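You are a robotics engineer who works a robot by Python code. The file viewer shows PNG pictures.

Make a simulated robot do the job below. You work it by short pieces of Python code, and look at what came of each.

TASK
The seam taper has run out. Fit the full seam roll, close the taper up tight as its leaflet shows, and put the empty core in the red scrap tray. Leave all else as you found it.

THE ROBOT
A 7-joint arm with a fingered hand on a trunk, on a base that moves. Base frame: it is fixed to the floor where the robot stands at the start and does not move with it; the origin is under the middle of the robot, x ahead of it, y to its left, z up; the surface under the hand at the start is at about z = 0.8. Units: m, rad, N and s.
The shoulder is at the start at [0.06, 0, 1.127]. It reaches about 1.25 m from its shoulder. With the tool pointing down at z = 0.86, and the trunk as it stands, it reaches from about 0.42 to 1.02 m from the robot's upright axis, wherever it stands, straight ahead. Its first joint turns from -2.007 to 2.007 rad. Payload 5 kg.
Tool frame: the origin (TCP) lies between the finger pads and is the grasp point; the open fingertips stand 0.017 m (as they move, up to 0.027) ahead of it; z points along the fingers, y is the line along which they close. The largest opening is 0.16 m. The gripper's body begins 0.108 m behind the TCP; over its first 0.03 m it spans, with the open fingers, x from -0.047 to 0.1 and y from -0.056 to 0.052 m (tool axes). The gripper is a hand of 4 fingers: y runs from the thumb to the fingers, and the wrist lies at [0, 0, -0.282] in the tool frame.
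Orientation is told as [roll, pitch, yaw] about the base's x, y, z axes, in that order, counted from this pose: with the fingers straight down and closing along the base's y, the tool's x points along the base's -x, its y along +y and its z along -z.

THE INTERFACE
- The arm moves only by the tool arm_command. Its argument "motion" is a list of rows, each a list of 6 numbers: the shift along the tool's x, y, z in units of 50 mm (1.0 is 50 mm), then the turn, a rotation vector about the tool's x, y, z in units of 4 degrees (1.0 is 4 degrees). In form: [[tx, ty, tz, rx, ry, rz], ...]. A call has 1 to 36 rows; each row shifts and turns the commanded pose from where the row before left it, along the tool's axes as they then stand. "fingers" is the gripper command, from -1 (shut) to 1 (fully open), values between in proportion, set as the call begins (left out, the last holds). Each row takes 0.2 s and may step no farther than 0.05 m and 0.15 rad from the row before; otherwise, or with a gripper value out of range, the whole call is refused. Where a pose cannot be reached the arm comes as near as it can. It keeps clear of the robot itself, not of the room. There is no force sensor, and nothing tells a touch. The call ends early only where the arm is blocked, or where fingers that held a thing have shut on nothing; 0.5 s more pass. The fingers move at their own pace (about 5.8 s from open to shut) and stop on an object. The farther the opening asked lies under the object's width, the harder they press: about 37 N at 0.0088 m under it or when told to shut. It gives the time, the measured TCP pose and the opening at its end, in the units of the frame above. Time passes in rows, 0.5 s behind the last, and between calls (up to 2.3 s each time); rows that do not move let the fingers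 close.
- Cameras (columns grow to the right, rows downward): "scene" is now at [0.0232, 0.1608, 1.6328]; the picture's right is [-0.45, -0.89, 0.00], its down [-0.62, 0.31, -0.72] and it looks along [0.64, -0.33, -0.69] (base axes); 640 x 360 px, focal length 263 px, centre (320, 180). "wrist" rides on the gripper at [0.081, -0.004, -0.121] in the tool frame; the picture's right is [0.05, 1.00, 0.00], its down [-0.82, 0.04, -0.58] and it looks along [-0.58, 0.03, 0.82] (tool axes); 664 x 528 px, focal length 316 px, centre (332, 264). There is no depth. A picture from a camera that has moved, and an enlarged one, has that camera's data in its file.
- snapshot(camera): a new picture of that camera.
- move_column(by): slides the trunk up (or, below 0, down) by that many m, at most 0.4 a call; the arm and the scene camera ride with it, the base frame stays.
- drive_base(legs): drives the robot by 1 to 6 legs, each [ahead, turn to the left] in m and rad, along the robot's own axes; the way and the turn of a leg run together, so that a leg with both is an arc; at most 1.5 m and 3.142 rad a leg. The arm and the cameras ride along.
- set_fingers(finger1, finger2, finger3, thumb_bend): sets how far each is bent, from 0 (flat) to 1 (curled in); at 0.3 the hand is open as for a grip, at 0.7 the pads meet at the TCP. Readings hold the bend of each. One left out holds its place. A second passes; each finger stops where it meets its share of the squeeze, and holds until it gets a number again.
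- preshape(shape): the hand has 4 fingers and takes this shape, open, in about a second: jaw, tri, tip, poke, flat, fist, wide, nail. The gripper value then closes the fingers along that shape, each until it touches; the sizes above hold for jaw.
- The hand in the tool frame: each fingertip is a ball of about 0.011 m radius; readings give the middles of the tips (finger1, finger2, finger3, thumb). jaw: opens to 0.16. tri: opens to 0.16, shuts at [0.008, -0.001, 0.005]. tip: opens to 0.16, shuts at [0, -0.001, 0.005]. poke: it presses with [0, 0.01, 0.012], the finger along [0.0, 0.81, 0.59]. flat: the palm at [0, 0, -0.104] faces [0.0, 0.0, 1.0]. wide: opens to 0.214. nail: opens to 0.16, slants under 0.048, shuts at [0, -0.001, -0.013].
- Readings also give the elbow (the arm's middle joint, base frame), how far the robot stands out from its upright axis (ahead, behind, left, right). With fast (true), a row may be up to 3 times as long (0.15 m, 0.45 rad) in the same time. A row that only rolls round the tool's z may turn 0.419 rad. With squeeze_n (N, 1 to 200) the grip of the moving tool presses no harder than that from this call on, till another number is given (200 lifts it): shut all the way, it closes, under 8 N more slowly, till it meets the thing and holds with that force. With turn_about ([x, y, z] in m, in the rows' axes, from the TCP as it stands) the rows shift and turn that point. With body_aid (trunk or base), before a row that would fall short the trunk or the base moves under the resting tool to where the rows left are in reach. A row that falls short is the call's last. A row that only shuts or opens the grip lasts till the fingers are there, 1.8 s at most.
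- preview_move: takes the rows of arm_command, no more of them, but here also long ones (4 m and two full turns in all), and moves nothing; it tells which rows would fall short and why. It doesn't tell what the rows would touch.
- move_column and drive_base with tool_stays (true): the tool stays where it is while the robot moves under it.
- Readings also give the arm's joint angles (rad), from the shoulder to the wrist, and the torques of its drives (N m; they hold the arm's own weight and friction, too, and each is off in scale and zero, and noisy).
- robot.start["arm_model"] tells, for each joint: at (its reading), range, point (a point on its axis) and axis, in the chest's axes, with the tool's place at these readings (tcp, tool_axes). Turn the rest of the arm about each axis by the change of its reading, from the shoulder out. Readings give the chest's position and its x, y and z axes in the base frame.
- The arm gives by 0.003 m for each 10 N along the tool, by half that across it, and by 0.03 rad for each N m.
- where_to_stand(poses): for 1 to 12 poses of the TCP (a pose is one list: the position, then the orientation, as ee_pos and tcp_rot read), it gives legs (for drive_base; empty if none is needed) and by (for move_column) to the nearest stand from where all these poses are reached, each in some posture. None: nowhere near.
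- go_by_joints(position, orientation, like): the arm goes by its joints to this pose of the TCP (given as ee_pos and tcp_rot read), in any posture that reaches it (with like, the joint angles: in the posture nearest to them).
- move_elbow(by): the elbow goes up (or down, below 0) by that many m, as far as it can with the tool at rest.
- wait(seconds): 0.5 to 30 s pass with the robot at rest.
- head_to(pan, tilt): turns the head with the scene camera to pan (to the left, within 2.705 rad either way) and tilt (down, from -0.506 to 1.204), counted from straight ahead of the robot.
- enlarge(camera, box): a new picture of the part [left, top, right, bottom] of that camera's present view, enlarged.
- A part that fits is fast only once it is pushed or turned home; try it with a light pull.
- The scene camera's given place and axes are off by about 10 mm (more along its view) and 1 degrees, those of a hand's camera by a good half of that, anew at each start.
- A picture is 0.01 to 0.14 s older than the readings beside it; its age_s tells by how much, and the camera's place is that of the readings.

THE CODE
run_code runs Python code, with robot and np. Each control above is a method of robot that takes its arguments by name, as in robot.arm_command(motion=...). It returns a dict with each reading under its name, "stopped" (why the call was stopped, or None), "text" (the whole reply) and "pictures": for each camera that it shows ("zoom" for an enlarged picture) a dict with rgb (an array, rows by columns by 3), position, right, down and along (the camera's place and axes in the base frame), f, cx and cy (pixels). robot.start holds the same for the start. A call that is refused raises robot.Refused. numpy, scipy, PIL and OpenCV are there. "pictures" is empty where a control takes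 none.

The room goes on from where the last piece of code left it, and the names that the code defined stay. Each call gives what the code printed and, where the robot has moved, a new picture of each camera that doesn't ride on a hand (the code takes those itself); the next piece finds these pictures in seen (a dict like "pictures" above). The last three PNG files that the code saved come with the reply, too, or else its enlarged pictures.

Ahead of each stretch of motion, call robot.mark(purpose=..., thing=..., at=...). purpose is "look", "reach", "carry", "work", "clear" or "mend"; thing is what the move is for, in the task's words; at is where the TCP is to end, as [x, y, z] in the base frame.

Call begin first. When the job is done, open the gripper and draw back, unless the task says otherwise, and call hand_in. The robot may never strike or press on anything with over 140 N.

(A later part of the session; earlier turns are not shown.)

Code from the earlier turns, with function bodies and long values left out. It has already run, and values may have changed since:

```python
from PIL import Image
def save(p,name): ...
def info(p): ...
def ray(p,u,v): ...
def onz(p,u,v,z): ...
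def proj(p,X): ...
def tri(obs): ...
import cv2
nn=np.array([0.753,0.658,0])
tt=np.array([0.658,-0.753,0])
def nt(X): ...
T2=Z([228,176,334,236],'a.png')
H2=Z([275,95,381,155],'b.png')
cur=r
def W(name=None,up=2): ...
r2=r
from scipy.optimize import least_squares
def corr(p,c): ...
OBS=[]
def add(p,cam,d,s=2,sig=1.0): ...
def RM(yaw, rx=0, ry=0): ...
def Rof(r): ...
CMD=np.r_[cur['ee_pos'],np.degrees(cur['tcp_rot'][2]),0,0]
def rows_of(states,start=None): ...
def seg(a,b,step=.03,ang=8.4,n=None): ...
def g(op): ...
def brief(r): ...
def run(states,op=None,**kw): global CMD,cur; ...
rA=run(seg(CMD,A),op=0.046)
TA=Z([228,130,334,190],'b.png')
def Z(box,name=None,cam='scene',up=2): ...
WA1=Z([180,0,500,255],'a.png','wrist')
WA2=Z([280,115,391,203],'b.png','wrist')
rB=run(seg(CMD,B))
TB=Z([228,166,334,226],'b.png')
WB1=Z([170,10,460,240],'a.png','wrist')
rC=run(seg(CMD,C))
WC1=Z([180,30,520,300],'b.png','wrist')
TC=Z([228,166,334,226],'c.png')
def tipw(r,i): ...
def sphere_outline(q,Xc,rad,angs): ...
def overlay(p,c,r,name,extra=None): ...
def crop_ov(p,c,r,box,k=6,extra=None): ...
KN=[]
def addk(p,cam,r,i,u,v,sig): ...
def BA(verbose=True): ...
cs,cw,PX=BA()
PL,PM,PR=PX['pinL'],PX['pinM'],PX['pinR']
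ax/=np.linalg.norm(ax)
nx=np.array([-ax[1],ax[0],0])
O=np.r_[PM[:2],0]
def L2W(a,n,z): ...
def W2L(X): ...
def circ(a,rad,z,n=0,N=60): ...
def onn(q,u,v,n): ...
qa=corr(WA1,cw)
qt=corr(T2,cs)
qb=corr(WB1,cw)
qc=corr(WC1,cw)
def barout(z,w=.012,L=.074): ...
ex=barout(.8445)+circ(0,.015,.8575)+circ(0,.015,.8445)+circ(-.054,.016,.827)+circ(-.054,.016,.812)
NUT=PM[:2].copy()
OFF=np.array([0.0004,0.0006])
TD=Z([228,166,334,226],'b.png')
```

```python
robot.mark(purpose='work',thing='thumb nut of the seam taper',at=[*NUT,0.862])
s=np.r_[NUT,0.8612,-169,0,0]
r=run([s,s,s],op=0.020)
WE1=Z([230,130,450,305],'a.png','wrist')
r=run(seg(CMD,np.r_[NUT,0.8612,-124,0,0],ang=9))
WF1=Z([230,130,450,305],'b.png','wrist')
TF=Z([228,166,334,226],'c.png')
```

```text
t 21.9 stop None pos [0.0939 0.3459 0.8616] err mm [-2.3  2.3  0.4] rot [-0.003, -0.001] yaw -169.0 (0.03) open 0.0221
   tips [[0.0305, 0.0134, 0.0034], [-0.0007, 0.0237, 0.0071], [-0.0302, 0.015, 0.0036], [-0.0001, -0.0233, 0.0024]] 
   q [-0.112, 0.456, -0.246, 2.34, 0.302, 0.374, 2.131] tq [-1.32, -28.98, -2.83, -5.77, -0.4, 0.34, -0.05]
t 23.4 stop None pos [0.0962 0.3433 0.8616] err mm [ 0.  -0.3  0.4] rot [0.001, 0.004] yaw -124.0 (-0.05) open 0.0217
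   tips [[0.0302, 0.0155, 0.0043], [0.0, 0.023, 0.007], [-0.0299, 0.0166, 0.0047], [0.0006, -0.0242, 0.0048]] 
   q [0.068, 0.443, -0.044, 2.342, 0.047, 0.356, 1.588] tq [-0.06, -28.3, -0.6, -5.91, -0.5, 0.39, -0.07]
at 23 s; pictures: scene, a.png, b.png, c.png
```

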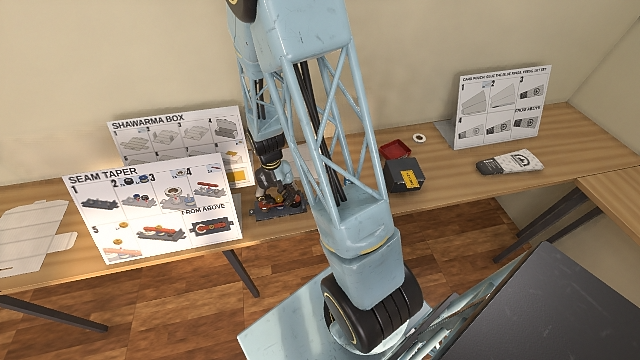

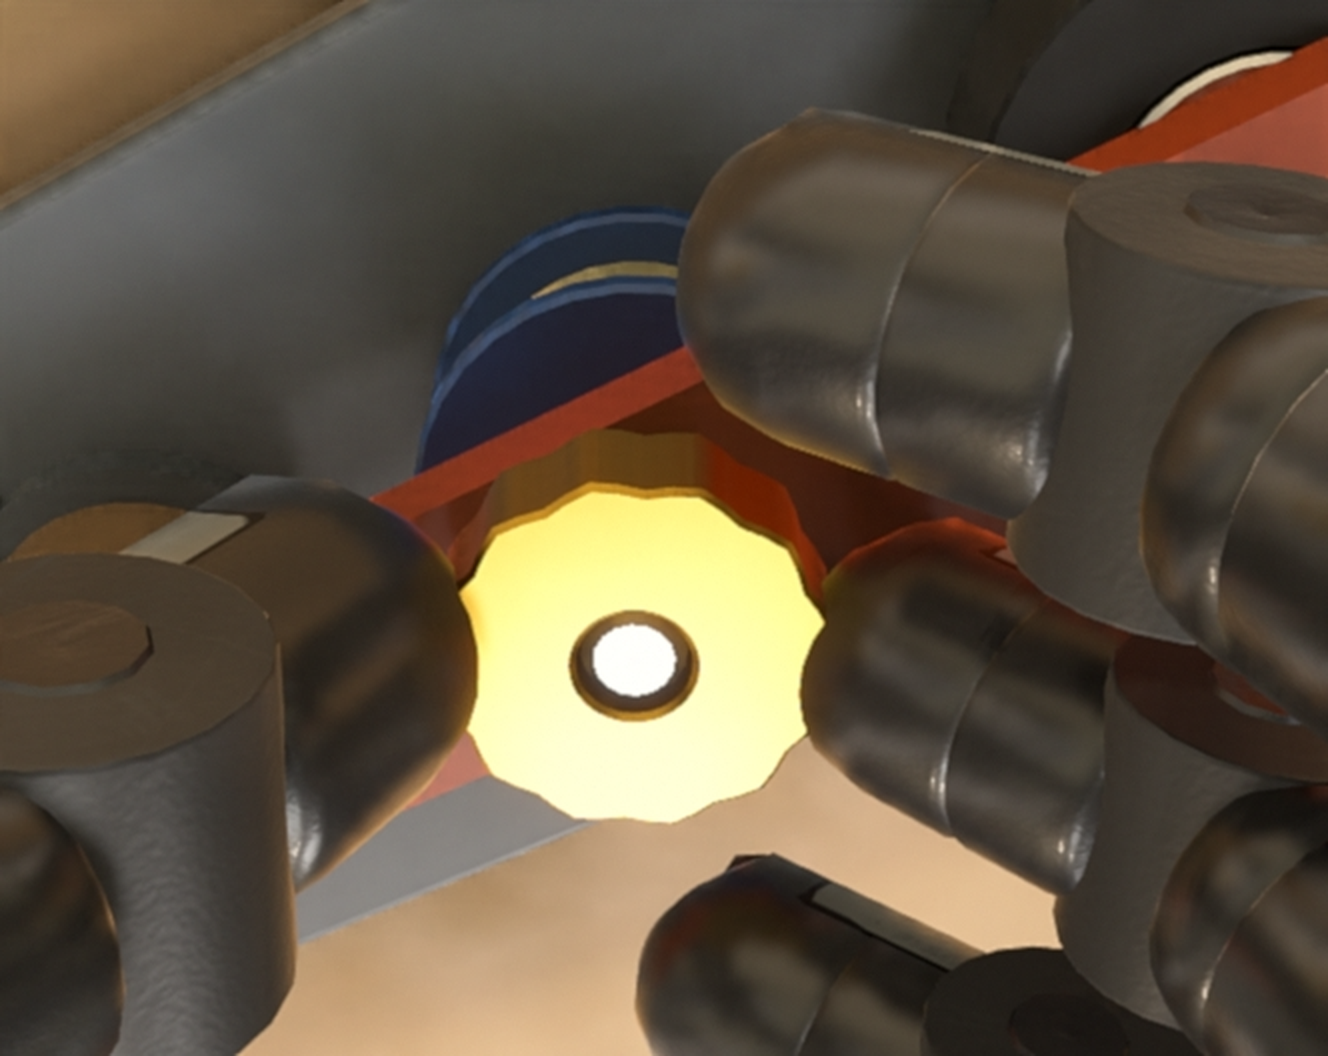

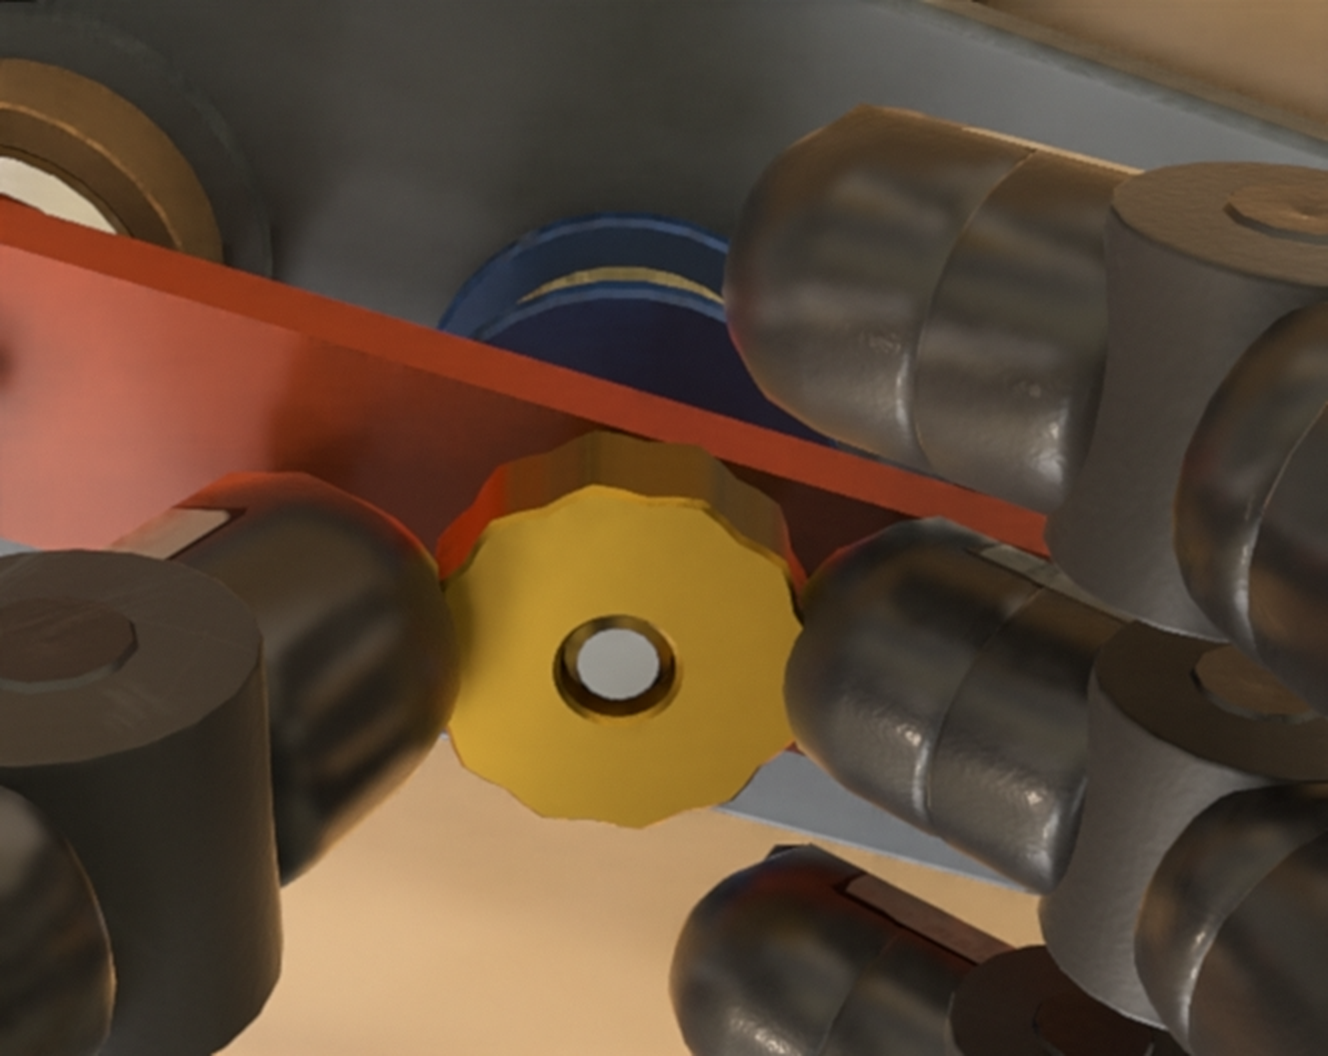

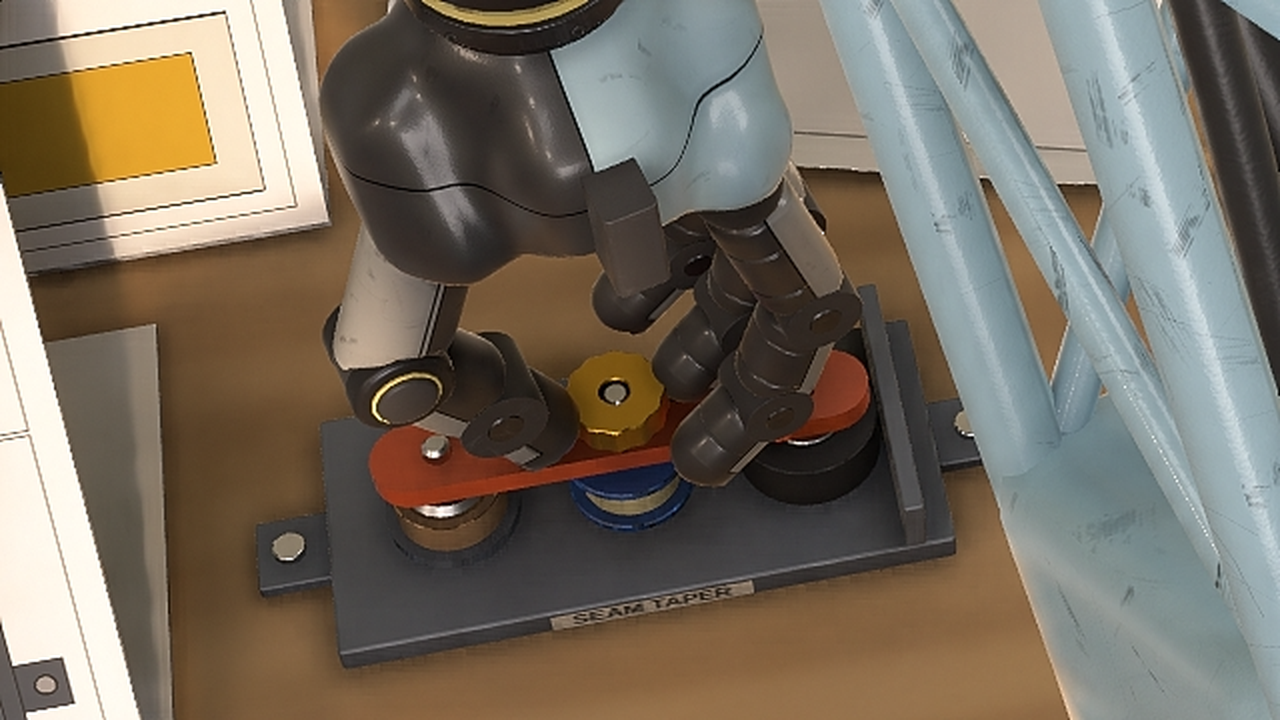

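```python
def helix(y1,dz,ang=20,parts=3,start=None):
    s=(CMD if start is None else start).copy(); n=int(np.ceil(abs(y1-s[3])/ang)); y0=s[3]; out=[]
    marks=[int(round((i+.5)*n/parts)) for i in range(parts)] if dz else []
    for i in range(n):
        s=s.copy(); s[3]=y0+(y1-y0)*(i+1)/n
        out.append(s)
        for m in marks:
            if m==i+1:
                s=s.copy(); s[2]+=dz/parts
                if i+1<n: s[3]+=np.sign(y1-y0)*min(8.4,abs(y1-y0)/n/2)
                out.append(s)
    return out
st=helix(131,0.0014,ang=18,parts=2)
print(len(st),robot.preview_move(motion=rows_of(st))['text'])
r=run(st)
WG1=Z([230,130,450,305],'a.png','wrist')
TG=Z([228,166,334,226],'b.png')
```

```text
17 every row is in reach
fingertips at the last pose, as now bent (base frame): [[0.104, 0.31, 0.858], [0.079, 0.328, 0.856], [0.064, 0.355, 0.858], [0.114, 0.359, 0.859]]
t 27.4 stop None pos [0.0978 0.3434 0.8616] err mm [ 1.6 -0.2 -1. ] rot [-0.003, 0.0] yaw 131.0 (0.26) open 0.0209
   tips [[0.03, 0.0179, 0.0062], [0.0, 0.023, 0.007], [-0.0306, 0.0175, 0.0043], [0.0006, -0.0242, 0.0048]] 
   q [0.963, 0.717, 1.014, 2.344, -1.086, 0.684, -1.827] tq [-2.6, -27.0, 14.56, -5.46, 0.37, -0.08, -0.11]
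at 27 s; pictures: scene, a.png, b.png
```

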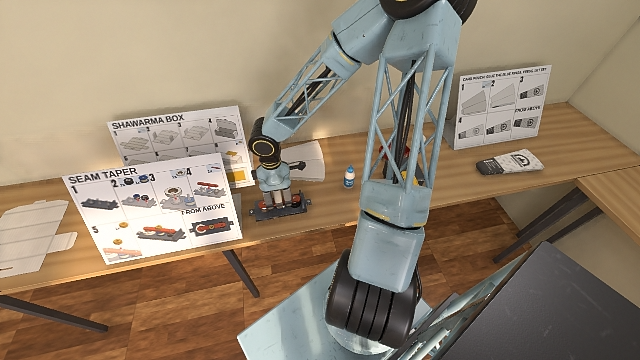

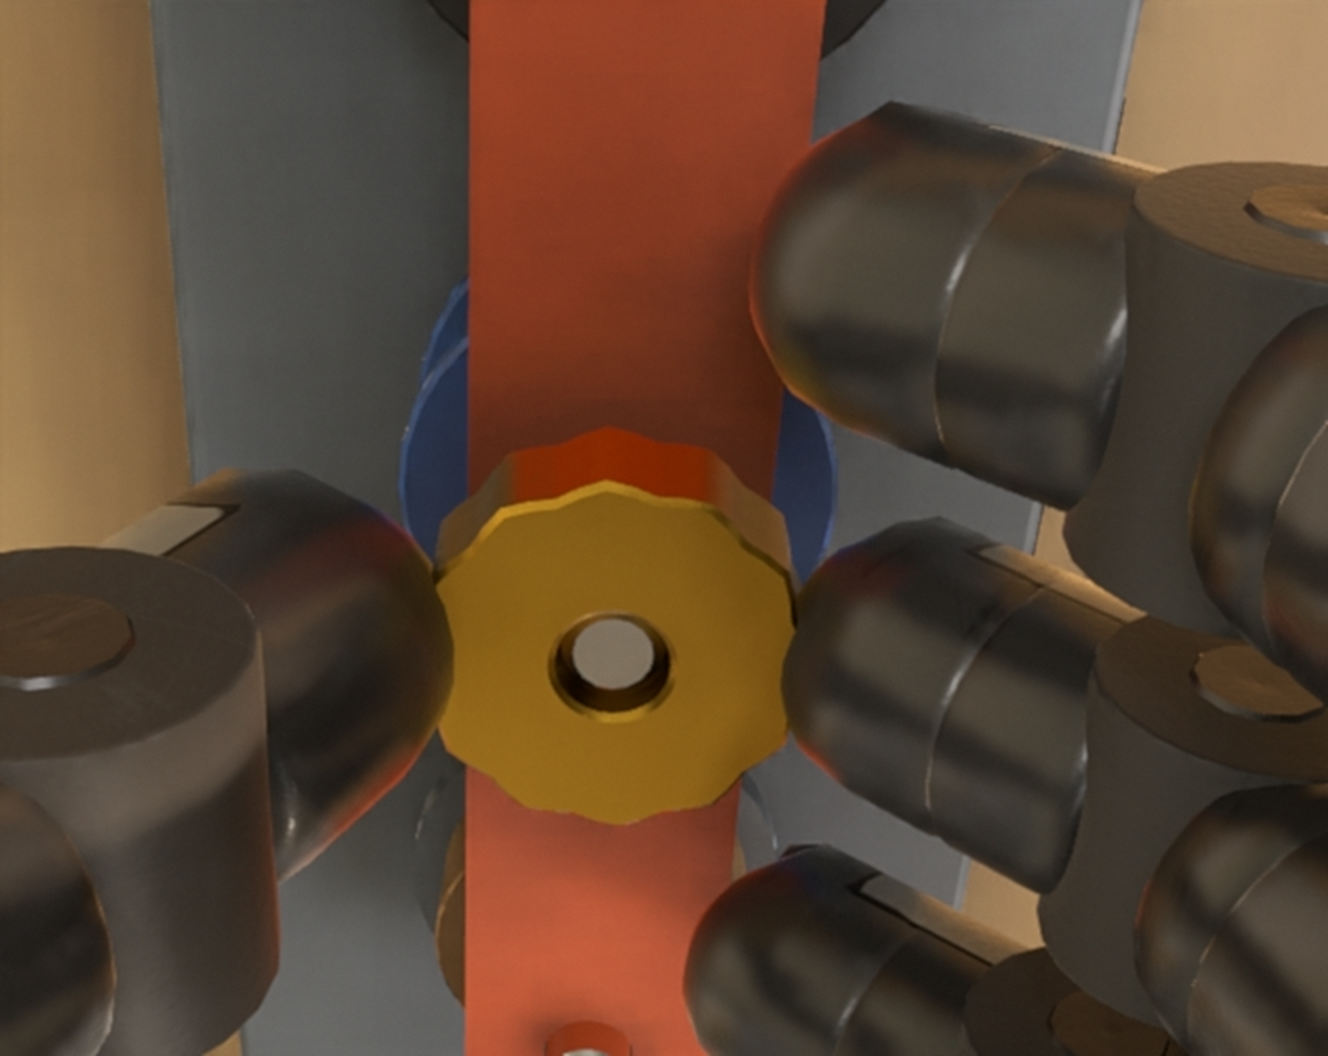

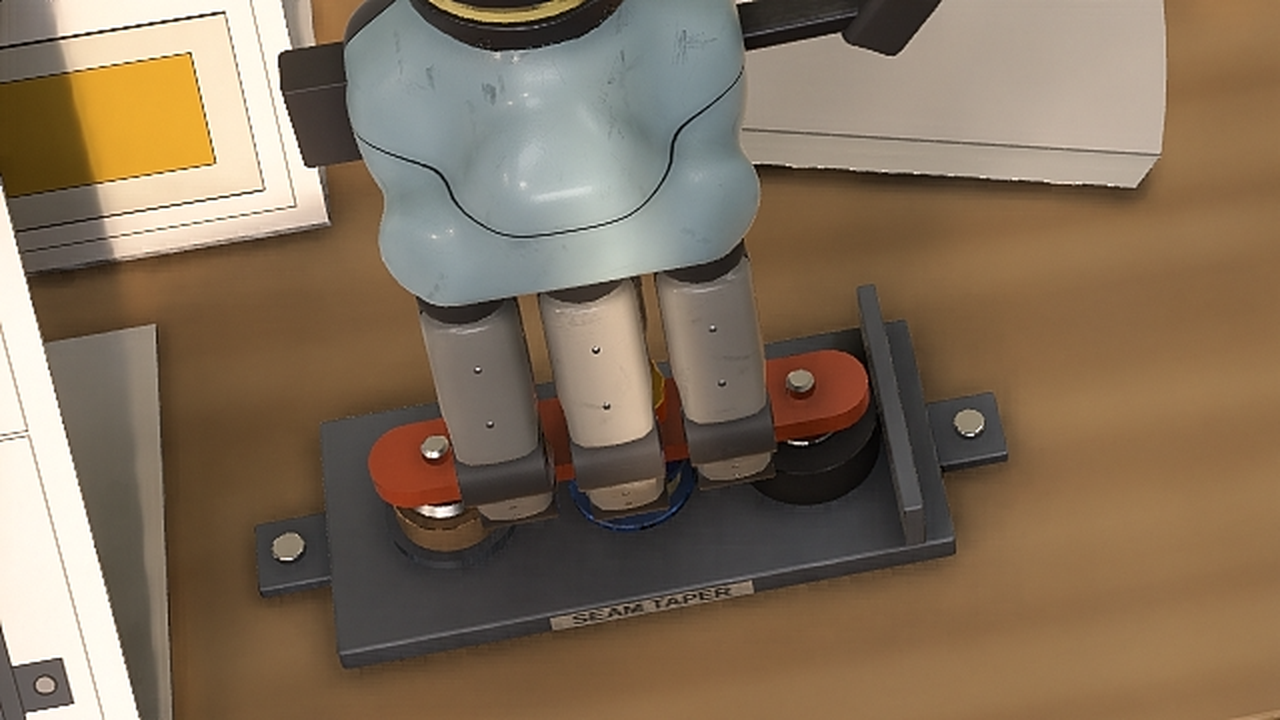

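```python
for y in (-199,-214,-229):
    print(y,robot.preview_move(motion=rows_of(helix(y,0,ang=23.5)))['text'][:200])
for y in (191,206,221,236):
    print(y,robot.preview_move(motion=rows_of(helix(y,0,ang=23.5)))['text'][:200])
print(cur['elbow'])
```

```text
-199 every row is in reach
fingertips at the last pose, as now bent (base frame): [[0.119, 0.316, 0.857], [0.089, 0.321, 0.856], [0.062, 0.336, 0.858], [0.104, 0.366, 0.859]]
-214 every row is in reach
fingertips at the last pose, as now bent (base frame): [[0.111, 0.311, 0.857], [0.083, 0.324, 0.856], [0.061, 0.345, 0.858], [0.11, 0.363, 0.859]]
-229 every row is in reach
fingertips at the last pose, as now bent (base frame): [[0.102, 0.309, 0.857], [0.079, 0.328, 0.856], [0.063, 0.354, 0.858], [0.114, 0.359, 0.859]]
191 every row is in reach
fingertips at the last pose, as now bent (base frame): [[0.129, 0.331, 0.857], [0.101, 0.321, 0.856], [0.07, 0.32, 0.858], [0.092, 0.367, 0.859]]
206 every row is in reach
fingertips at the last pose, as now bent (base frame): [[0.131, 0.34, 0.857], [0.106, 0.323, 0.856], [0.077, 0.314, 0.858], [0.086, 0.365, 0.859]]
221 would fall short: row 4 (row 4: joint 7 at its end (1 is at the shoulder); short by 0.0 m and 0.14 rad; another posture of the arm reaches the last pose; with body_aid the robot looks for a place from
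236 would fall short: row 5 (row 5: joint 7 at its end (1 is at the shoulder); short by 0.0 m and 0.384 rad; another posture of the arm reaches the last pose; with body_aid the robot looks for a place fro
[0.1998, 0.0505, 1.4907]
at 27 s; pictures: scene
```

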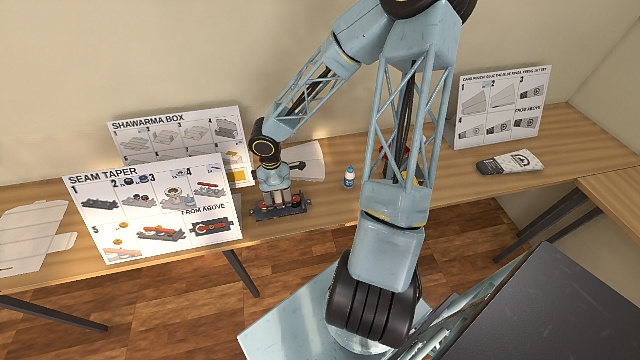

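```python
TOT=300
r=run(helix(191,0,ang=20)); TOT+=60
def nutcrop(T):
    q=corr(T,cs); u=proj(q,PM); x,y=int(round(u[0])),int(round(u[1]))
    return cv2.resize(T['rgb'][y-50:y+50,x-55:x+55],None,fx=6,fy=6,interpolation=cv2.INTER_CUBIC)
def nutrise(T):
    # rise of the nut from the top edge of its yellow face, relative to the left bolt
    def meas(T):
        im=T['rgb'].astype(float); q=corr(T,cs); u=proj(q,PM); b=proj(q,PX['boltL'])
        bx,by=int(b[0]),int(b[1]); g_=im[by-14:by+14,bx-14:bx+14].mean(2); m=g_>(g_.max()+np.median(g_))/2; yy,xx=np.nonzero(m); bc=np.array([bx-14+xx.mean(),by-14+yy.mean()])
        x=int(round(u[0])); y=int(round(u[1])); sub=im[y-55:y-5,x-12:x+10]
        f=(sub[...,0]-sub[...,2])/(sub[...,0]+sub[...,2]+1)
        tops=[np.argmax(f[:,j]>0.56) for j in range(f.shape[1])]
        return y-55+np.mean(tops)-bc[1]
    q=corr(T,cs); k=(proj(q,PM+[0,0,.01])-proj(q,PM))[1]/10
    return (meas(T)-meas(TB))/k
LOG=[]
def check():
    T=Z([228,166,334,226]); Wz=Z([280,190,391,278],None,'wrist'); LOG.append((TOT,T,Wz,cur))
    print('TOT',TOT,'rise mm',nutrise(T))
    return np.hstack([nutcrop(T),cv2.resize(Wz['rgb'],(754,600),interpolation=cv2.INTER_CUBIC)])
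print(nutrise(TC),nutrise(TD),nutrise(TF))
Image.fromarray(check()).save('a.png')
def cycle_off(zgrip,dz):
    global TOT
    s=CMD.copy(); st=[s]+helix(-199,0,ang=23.5); s=st[-1].copy(); s[2]=zgrip
    run(st+[s],op=0.038)
    assert cur['stopped'] is None
    run([CMD.copy(),CMD.copy()]+helix(191,dz,ang=20,parts=3),op=0.021); TOT+=390
cycle_off(0.8615,0.002)
Image.fromarray(check()).save('b.png')
```

```text
t 28.5 stop None pos [0.0962 0.343  0.8641] err mm [ 0.  -0.6  1.5] rot [-0.004, 0.001] yaw 191.0 (0.09) open 0.0209
   tips [[0.03, 0.0179, 0.0062], [0.0, 0.023, 0.007], [-0.03, 0.0196, 0.0052], [0.0006, -0.025, 0.0047]] 
   q [1.07, 0.862, 1.173, 2.342, -1.216, 0.841, -2.772] tq [-3.64, -30.36, 17.42, -4.76, -0.07, 0.09, -0.07]
-3.55927084257643 -2.3112275300485154 7.464265608401421
TOT 360 rise mm 1.34321025531554
t 33.8 stop None pos [0.0961 0.3408 0.8627] err mm [-0.1 -2.8  1.2] rot [-0.001, -0.005] yaw -199.0 (-0.23) open 0.0379
   tips [[0.0299, 0.029, 0.0058], [-0.0008, 0.0309, 0.0057], [-0.0303, 0.029, 0.0064], [0.0009, -0.0318, 0.0038]] 
   q [-0.204, 0.466, -0.36, 2.342, 0.44, 0.393, 2.524] tq [-1.53, -29.39, -2.34, -8.94, -0.32, -0.34, 0.08]
t 40.1 stop None pos [0.0962 0.345  0.8635] err mm [ 0.   1.4 -0. ] rot [-0.007, 0.003] yaw 191.0 (0.21) open 0.0212
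   tips [[0.0303, 0.0186, 0.0053], [-0.0003, 0.0238, 0.0069], [-0.0302, 0.0188, 0.0057], [-0.0002, -0.0253, 0.0043]] 
   q [1.073, 0.862, 1.18, 2.344, -1.218, 0.845, -2.773] tq [-2.91, -28.09, 17.21, -4.18, 0.48, 0.23, 0.14]
TOT 750 rise mm 3.55962638891874
at 40 s; pictures: scene, a.png, b.png
```

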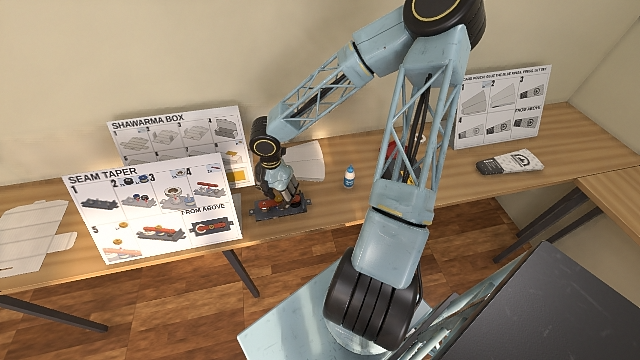

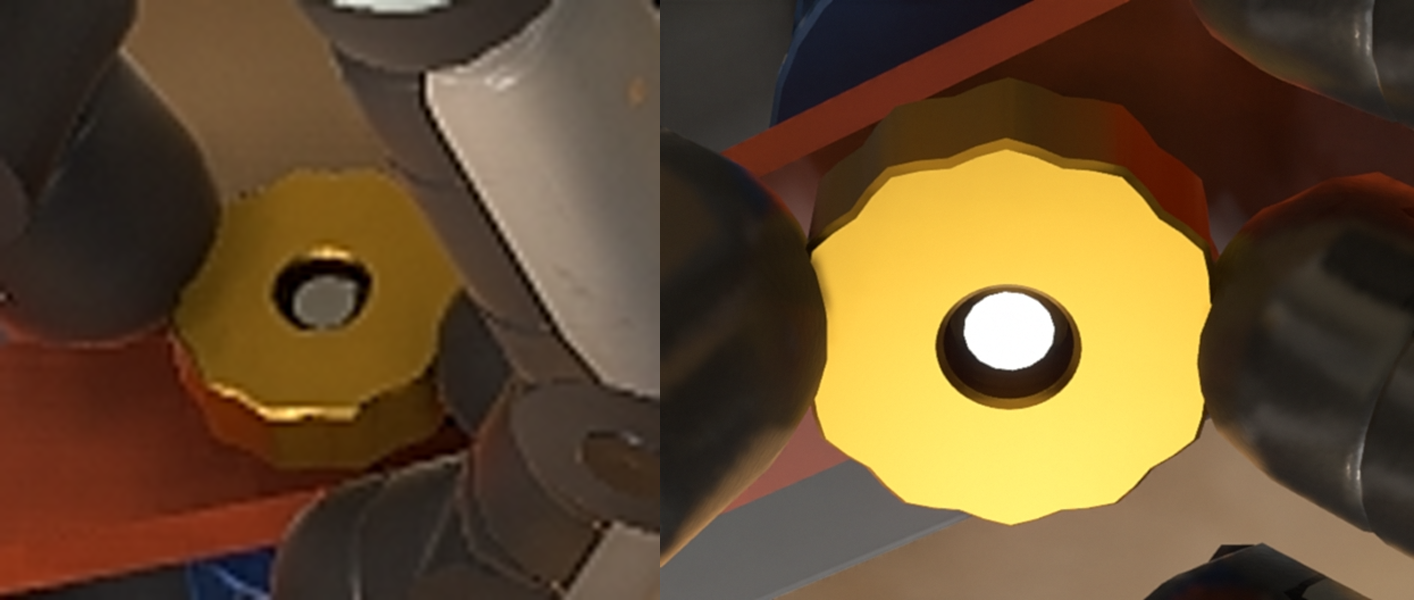

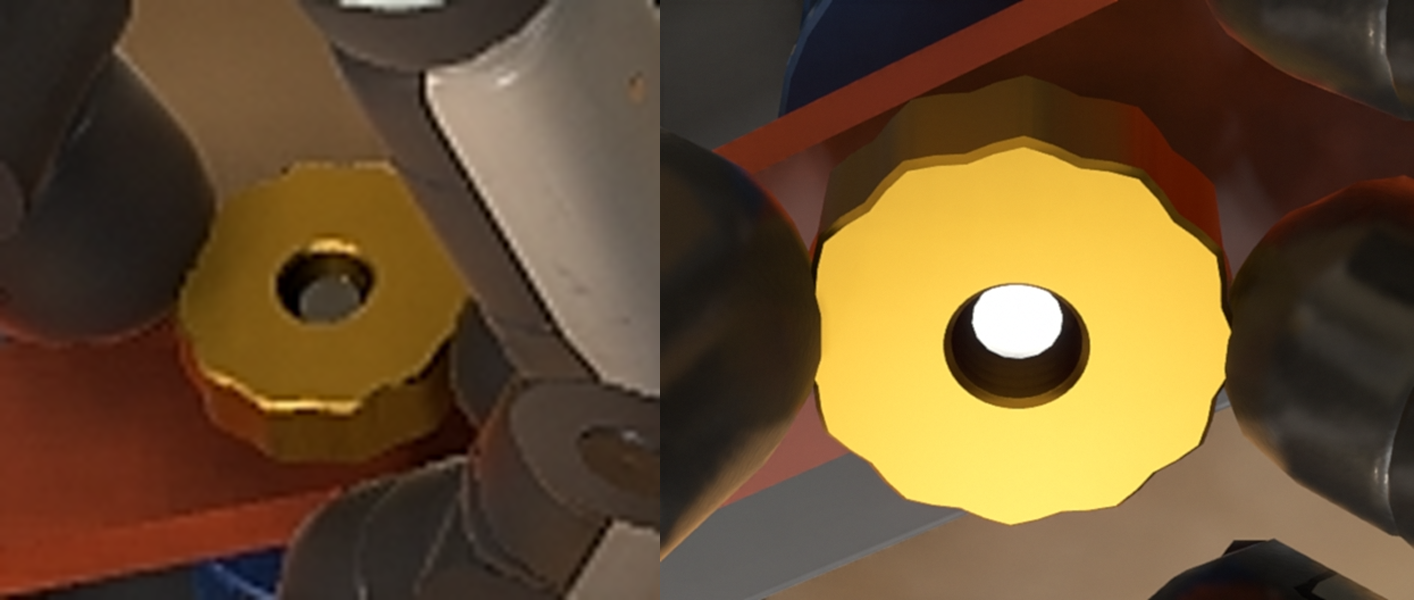

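```python
def boltc(T):
    im=T['rgb'].astype(float); b=proj(corr(T,cs),PX['boltL']); bx,by=int(b[0]),int(b[1]); g_=im[by-14:by+14,bx-14:bx+14].mean(2)
    w=np.clip(g_-(np.median(g_)+30),0,30); yy,xx=np.mgrid[:28,:28]; return np.array([bx-14+(xx*w).sum()/w.sum(),by-14+(yy*w).sum()/w.sum()])
def nutface(Wz):
    im=Wz['rgb'].astype(float); m=((im[...,1]>0.62*im[...,0])&(im[...,2]<0.55*im[...,1])&(im[...,0]>0.75*np.percentile(im[...,0],90))).astype(np.uint8)
    n,lab,stt,_=cv2.connectedComponentsWithStats(m); i=1+np.argmax(stt[1:,4]); cn,h=cv2.findContours((lab==i).astype(np.uint8),cv2.RETR_CCOMP,cv2.CHAIN_APPROX_NONE)
    cn=sorted(cn,key=cv2.contourArea)[::-1]; return np.array(cv2.fitEllipse(cn[1])[0])+.5
def nutz(Wz):
    o,d=ray(corr(Wz,cw),*nutface(Wz)); t=(NUT-o[:2])@d[:2]/(d[:2]@d[:2]); return (o+t*d)[2]
def nutrise(T):
    T1_=LOG[0][1]; u=proj(corr(T1_,cs),PM); x,y=int(round(u[0])),int(round(u[1]))
    up=lambda a: cv2.resize(a,None,fx=6,fy=6,interpolation=cv2.INTER_CUBIC)
    m=cv2.matchTemplate(up(T['rgb'][y-25:y+35,x-20:x+20]),up(T1_['rgb'][y+9:y+25,x-14:x+12]),cv2.TM_CCOEFF_NORMED); l=cv2.minMaxLoc(m)[3]
    dy=(l[1]/6-34)-(boltc(T)-boltc(T1_))[1]; q=corr(T,cs)
    return 1.22+dy/((proj(q,PM+[0,0,.01])-proj(q,PM))[1]/10)
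def check():
    T=Z([228,166,334,226]); Wz=Z([280,190,391,278],None,'wrist'); LOG.append((TOT,T,Wz,cur))
    try: print('TOT',TOT,'expected %.2f  scene %.2f  wrist %.2f'%(TOT/360*1.25,nutrise(T),(nutz(Wz)-.858)*1e3))
    except Exception as e: print(e)
    return np.hstack([nutcrop(T),cv2.resize(Wz['rgb'],(754,600),interpolation=cv2.INTER_CUBIC)])
for t_,T,Wz,_ in LOG: print(t_,t_/360*1.25,nutrise(T),(nutz(Wz)-.858)*1e3)
cycle_off(0.8615,0.0033)
Image.fromarray(check()).save('a.png')
```

```text
360 1.25 1.22 1.5606612242164974
750 2.604166666666667 2.534485862711791 1.2107931981147901
t 45.5 stop None pos [0.0952 0.3427 0.8616] err mm [-1.  -0.9  0.1] rot [-0.003, -0.002] yaw -199.0 (-0.34) open 0.039
   tips [[0.0304, 0.0287, 0.0061], [0.0005, 0.0302, 0.0064], [-0.0298, 0.0278, 0.006], [0.0002, -0.0323, 0.0036]] 
   q [-0.182, 0.463, -0.328, 2.344, 0.407, 0.382, 2.559] tq [-1.94, -30.02, -0.92, -8.88, -0.17, -0.4, 0.0]
t 51.9 stop None pos [0.096  0.3437 0.8644] err mm [-0.2  0.1 -0.4] rot [-0.001, 0.003] yaw 191.0 (0.21) open 0.0212
   tips [[0.0308, 0.0211, 0.0054], [0.0009, 0.0233, 0.0054], [-0.031, 0.0197, 0.0059], [-0.0003, -0.0249, 0.0051]] 
   q [1.08, 0.873, 1.192, 2.342, -1.222, 0.864, -2.768] tq [-1.88, -30.0, 17.18, -2.58, 0.23, -0.16, 0.19]
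TOT 1140 expected 3.96  scene 3.55  wrist 3.61
at 52 s; pictures: scene, a.png
```

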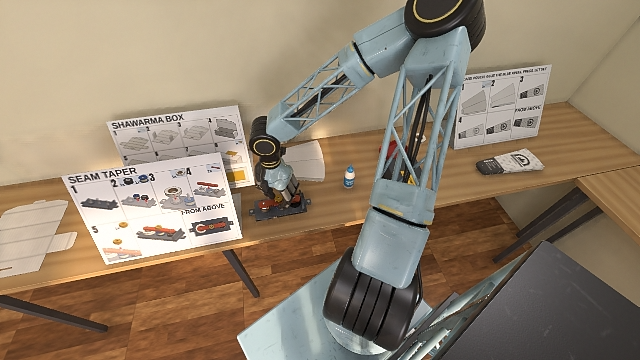

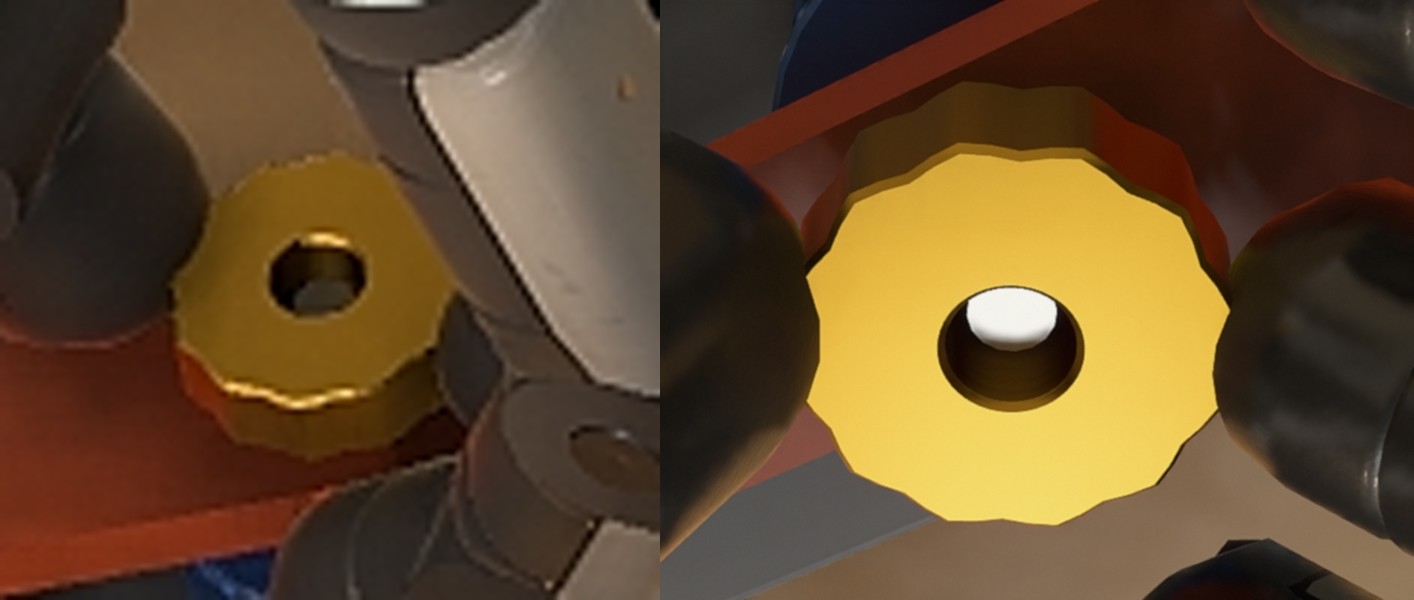

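```python
for nm in ('a.png','b.png'):
    cycle_off(0.8583+TOT/360*.00123,0.0033)
    Image.fromarray(check()).save(nm)
    if abs(nutrise(LOG[-1][1])-TOT/360*1.23)>0.8 or cur['stopped']: break
```

```text
t 57.4 stop None pos [0.0961 0.3419 0.8641] err mm [-0.1 -1.7  1.9] rot [0.003, 0.0] yaw -199.0 (0.12) open 0.0384
   tips [[0.0296, 0.0289, 0.0062], [0.0, 0.0293, 0.0068], [-0.0298, 0.0291, 0.0061], [0.0001, -0.0322, 0.0039]] 
   q [-0.185, 0.463, -0.333, 2.34, 0.396, 0.389, 2.562] tq [-1.57, -28.39, -1.33, -8.24, -0.2, -0.3, 0.21]
t 63.5 stop None pos [0.0972 0.3446 0.8653] err mm [ 1.   1.  -0.2] rot [0.0, 0.002] yaw 191.0 (0.15) open 0.0215
   tips [[0.0299, 0.0163, 0.006], [-0.0006, 0.0234, 0.0069], [-0.0306, 0.0181, 0.0048], [0.0002, -0.0229, 0.0042]] 
   q [1.086, 0.881, 1.199, 2.34, -1.223, 0.869, -2.77] tq [-2.49, -30.21, 16.04, -4.24, -0.01, 0.04, 0.1]
TOT 1530 expected 5.31  scene 4.13  wrist 5.50
at 63 s; pictures: scene, a.png
```

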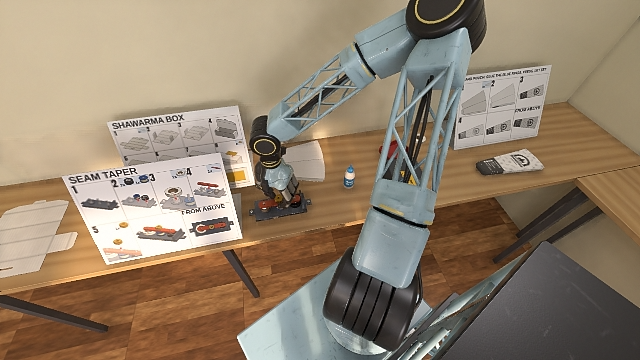

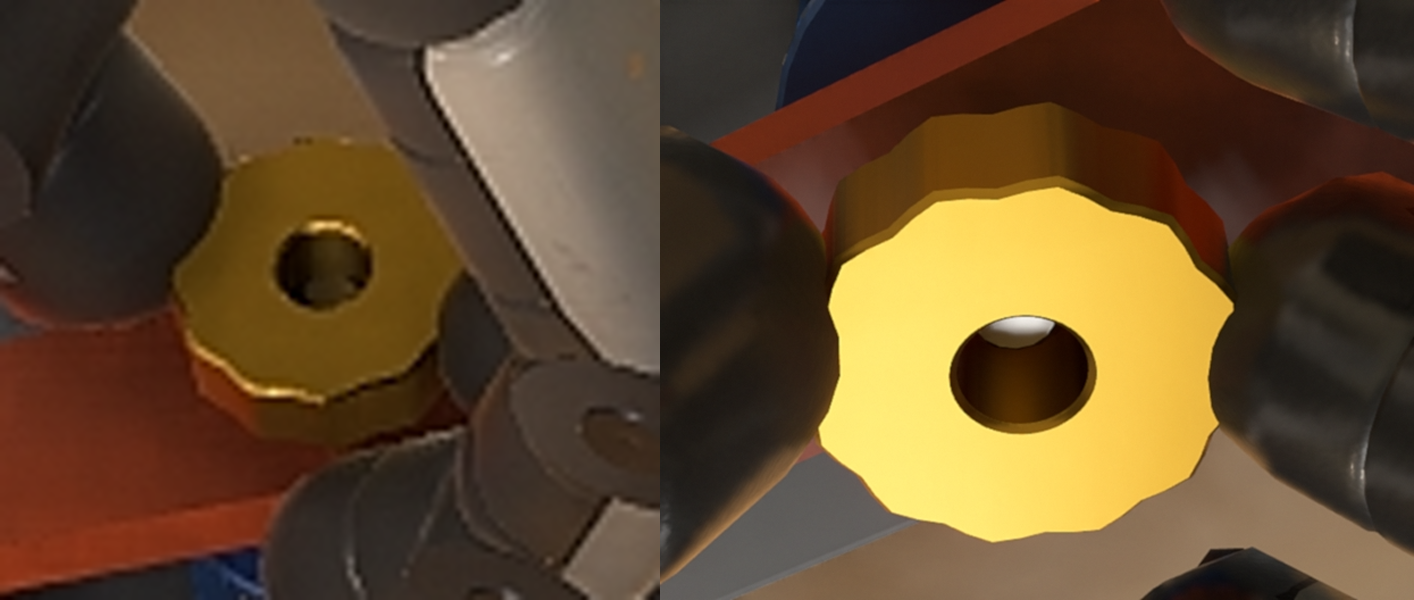

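```python
robot.mark(purpose='carry',thing='thumb nut of the seam taper',at=[*NUT,0.89])
s=CMD.copy(); s[2]+=0.005
r=run(seg(CMD,s,step=.0017))
Image.fromarray(check()).save('a.png')
```

```text
t 64.6 stop None pos [0.0959 0.3423 0.8706] err mm [-0.3 -1.3  0.1] rot [0.0, 0.002] yaw 191.0 (0.03) open 0.021
   tips [[0.0294, 0.0179, 0.0065], [-0.0006, 0.0234, 0.0069], [-0.0295, 0.02, 0.0064], [-0.0004, -0.0242, 0.0037]] 
   q [1.093, 0.873, 1.21, 2.342, -1.211, 0.871, -2.773] tq [-2.86, -29.35, 17.75, -5.85, -0.03, 0.3, 0.02]
TOT 1530 expected 5.31  scene 6.74  wrist 13.34
at 65 s; pictures: scene, a.png
```

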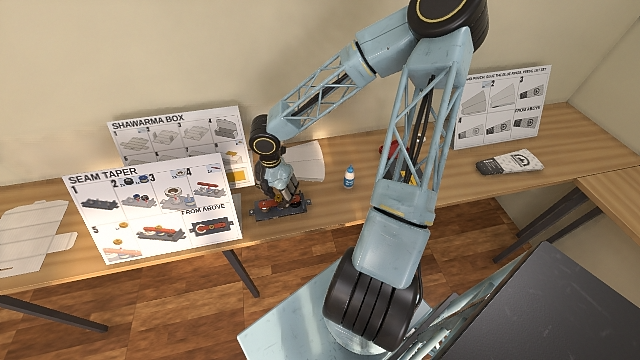

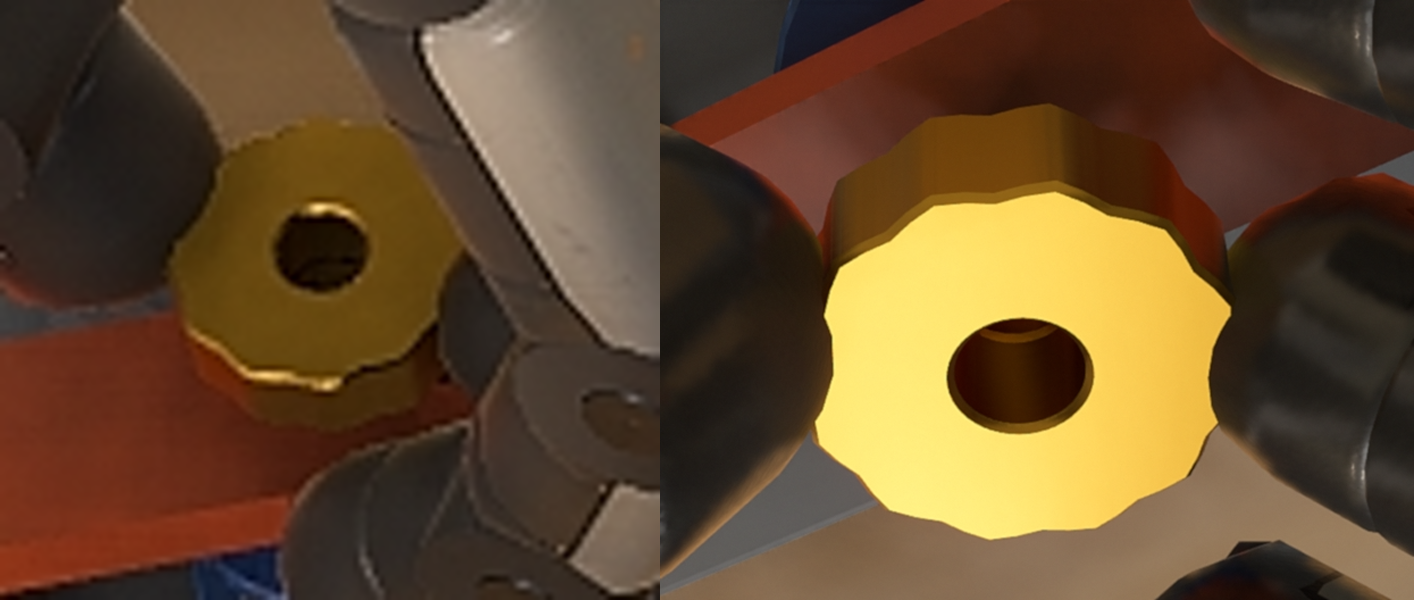

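```python
def NT(n,t): return (nn*n+tt*t)[:2]
NP=NT(0.282,-0.022)
s1=CMD.copy(); s1[2]=0.895
s2=np.r_[NT(0.286,-0.07),0.895,180,0,0]
s3=np.r_[NP,0.84,170,0,0]
st=seg(CMD,s1,step=.007)+seg(s1,s2,step=.03)+seg(s2,s3,step=.02)
print(robot.preview_move(motion=rows_of(st))['text'])
robot.mark(purpose='carry',thing='thumb nut of the seam taper',at=[*NP,0.819])
r=run(st)
WH1=Z([230,130,450,305],'a.png','wrist'); WH2=Z([280,190,391,278],'c.png','wrist'); rH=r
TH=Z([240,166,346,226],'b.png')
```

```text
every row is in reach
fingertips at the last pose, as now bent (base frame): [[0.224, 0.179, 0.834], [0.194, 0.179, 0.833], [0.165, 0.187, 0.834], [0.202, 0.225, 0.836]]
t 67.7 stop None pos [0.1991 0.2036 0.8386] err mm [ 1.2  1.5 -1.4] rot [0.001, -0.004] yaw 170.0 (0.40) open 0.0225
   tips [[0.0305, 0.0191, 0.0063], [-0.0002, 0.0221, 0.007], [-0.0299, 0.0215, 0.0055], [-0.0006, -0.0252, 0.0042]] 
   q [1.449, 0.846, 1.112, 2.426, -1.295, 0.77, -2.717] tq [-2.61, -28.98, 15.27, -4.91, -0.12, -0.1, 0.0]
at 68 s; pictures: scene, a.png, c.png, b.png
```

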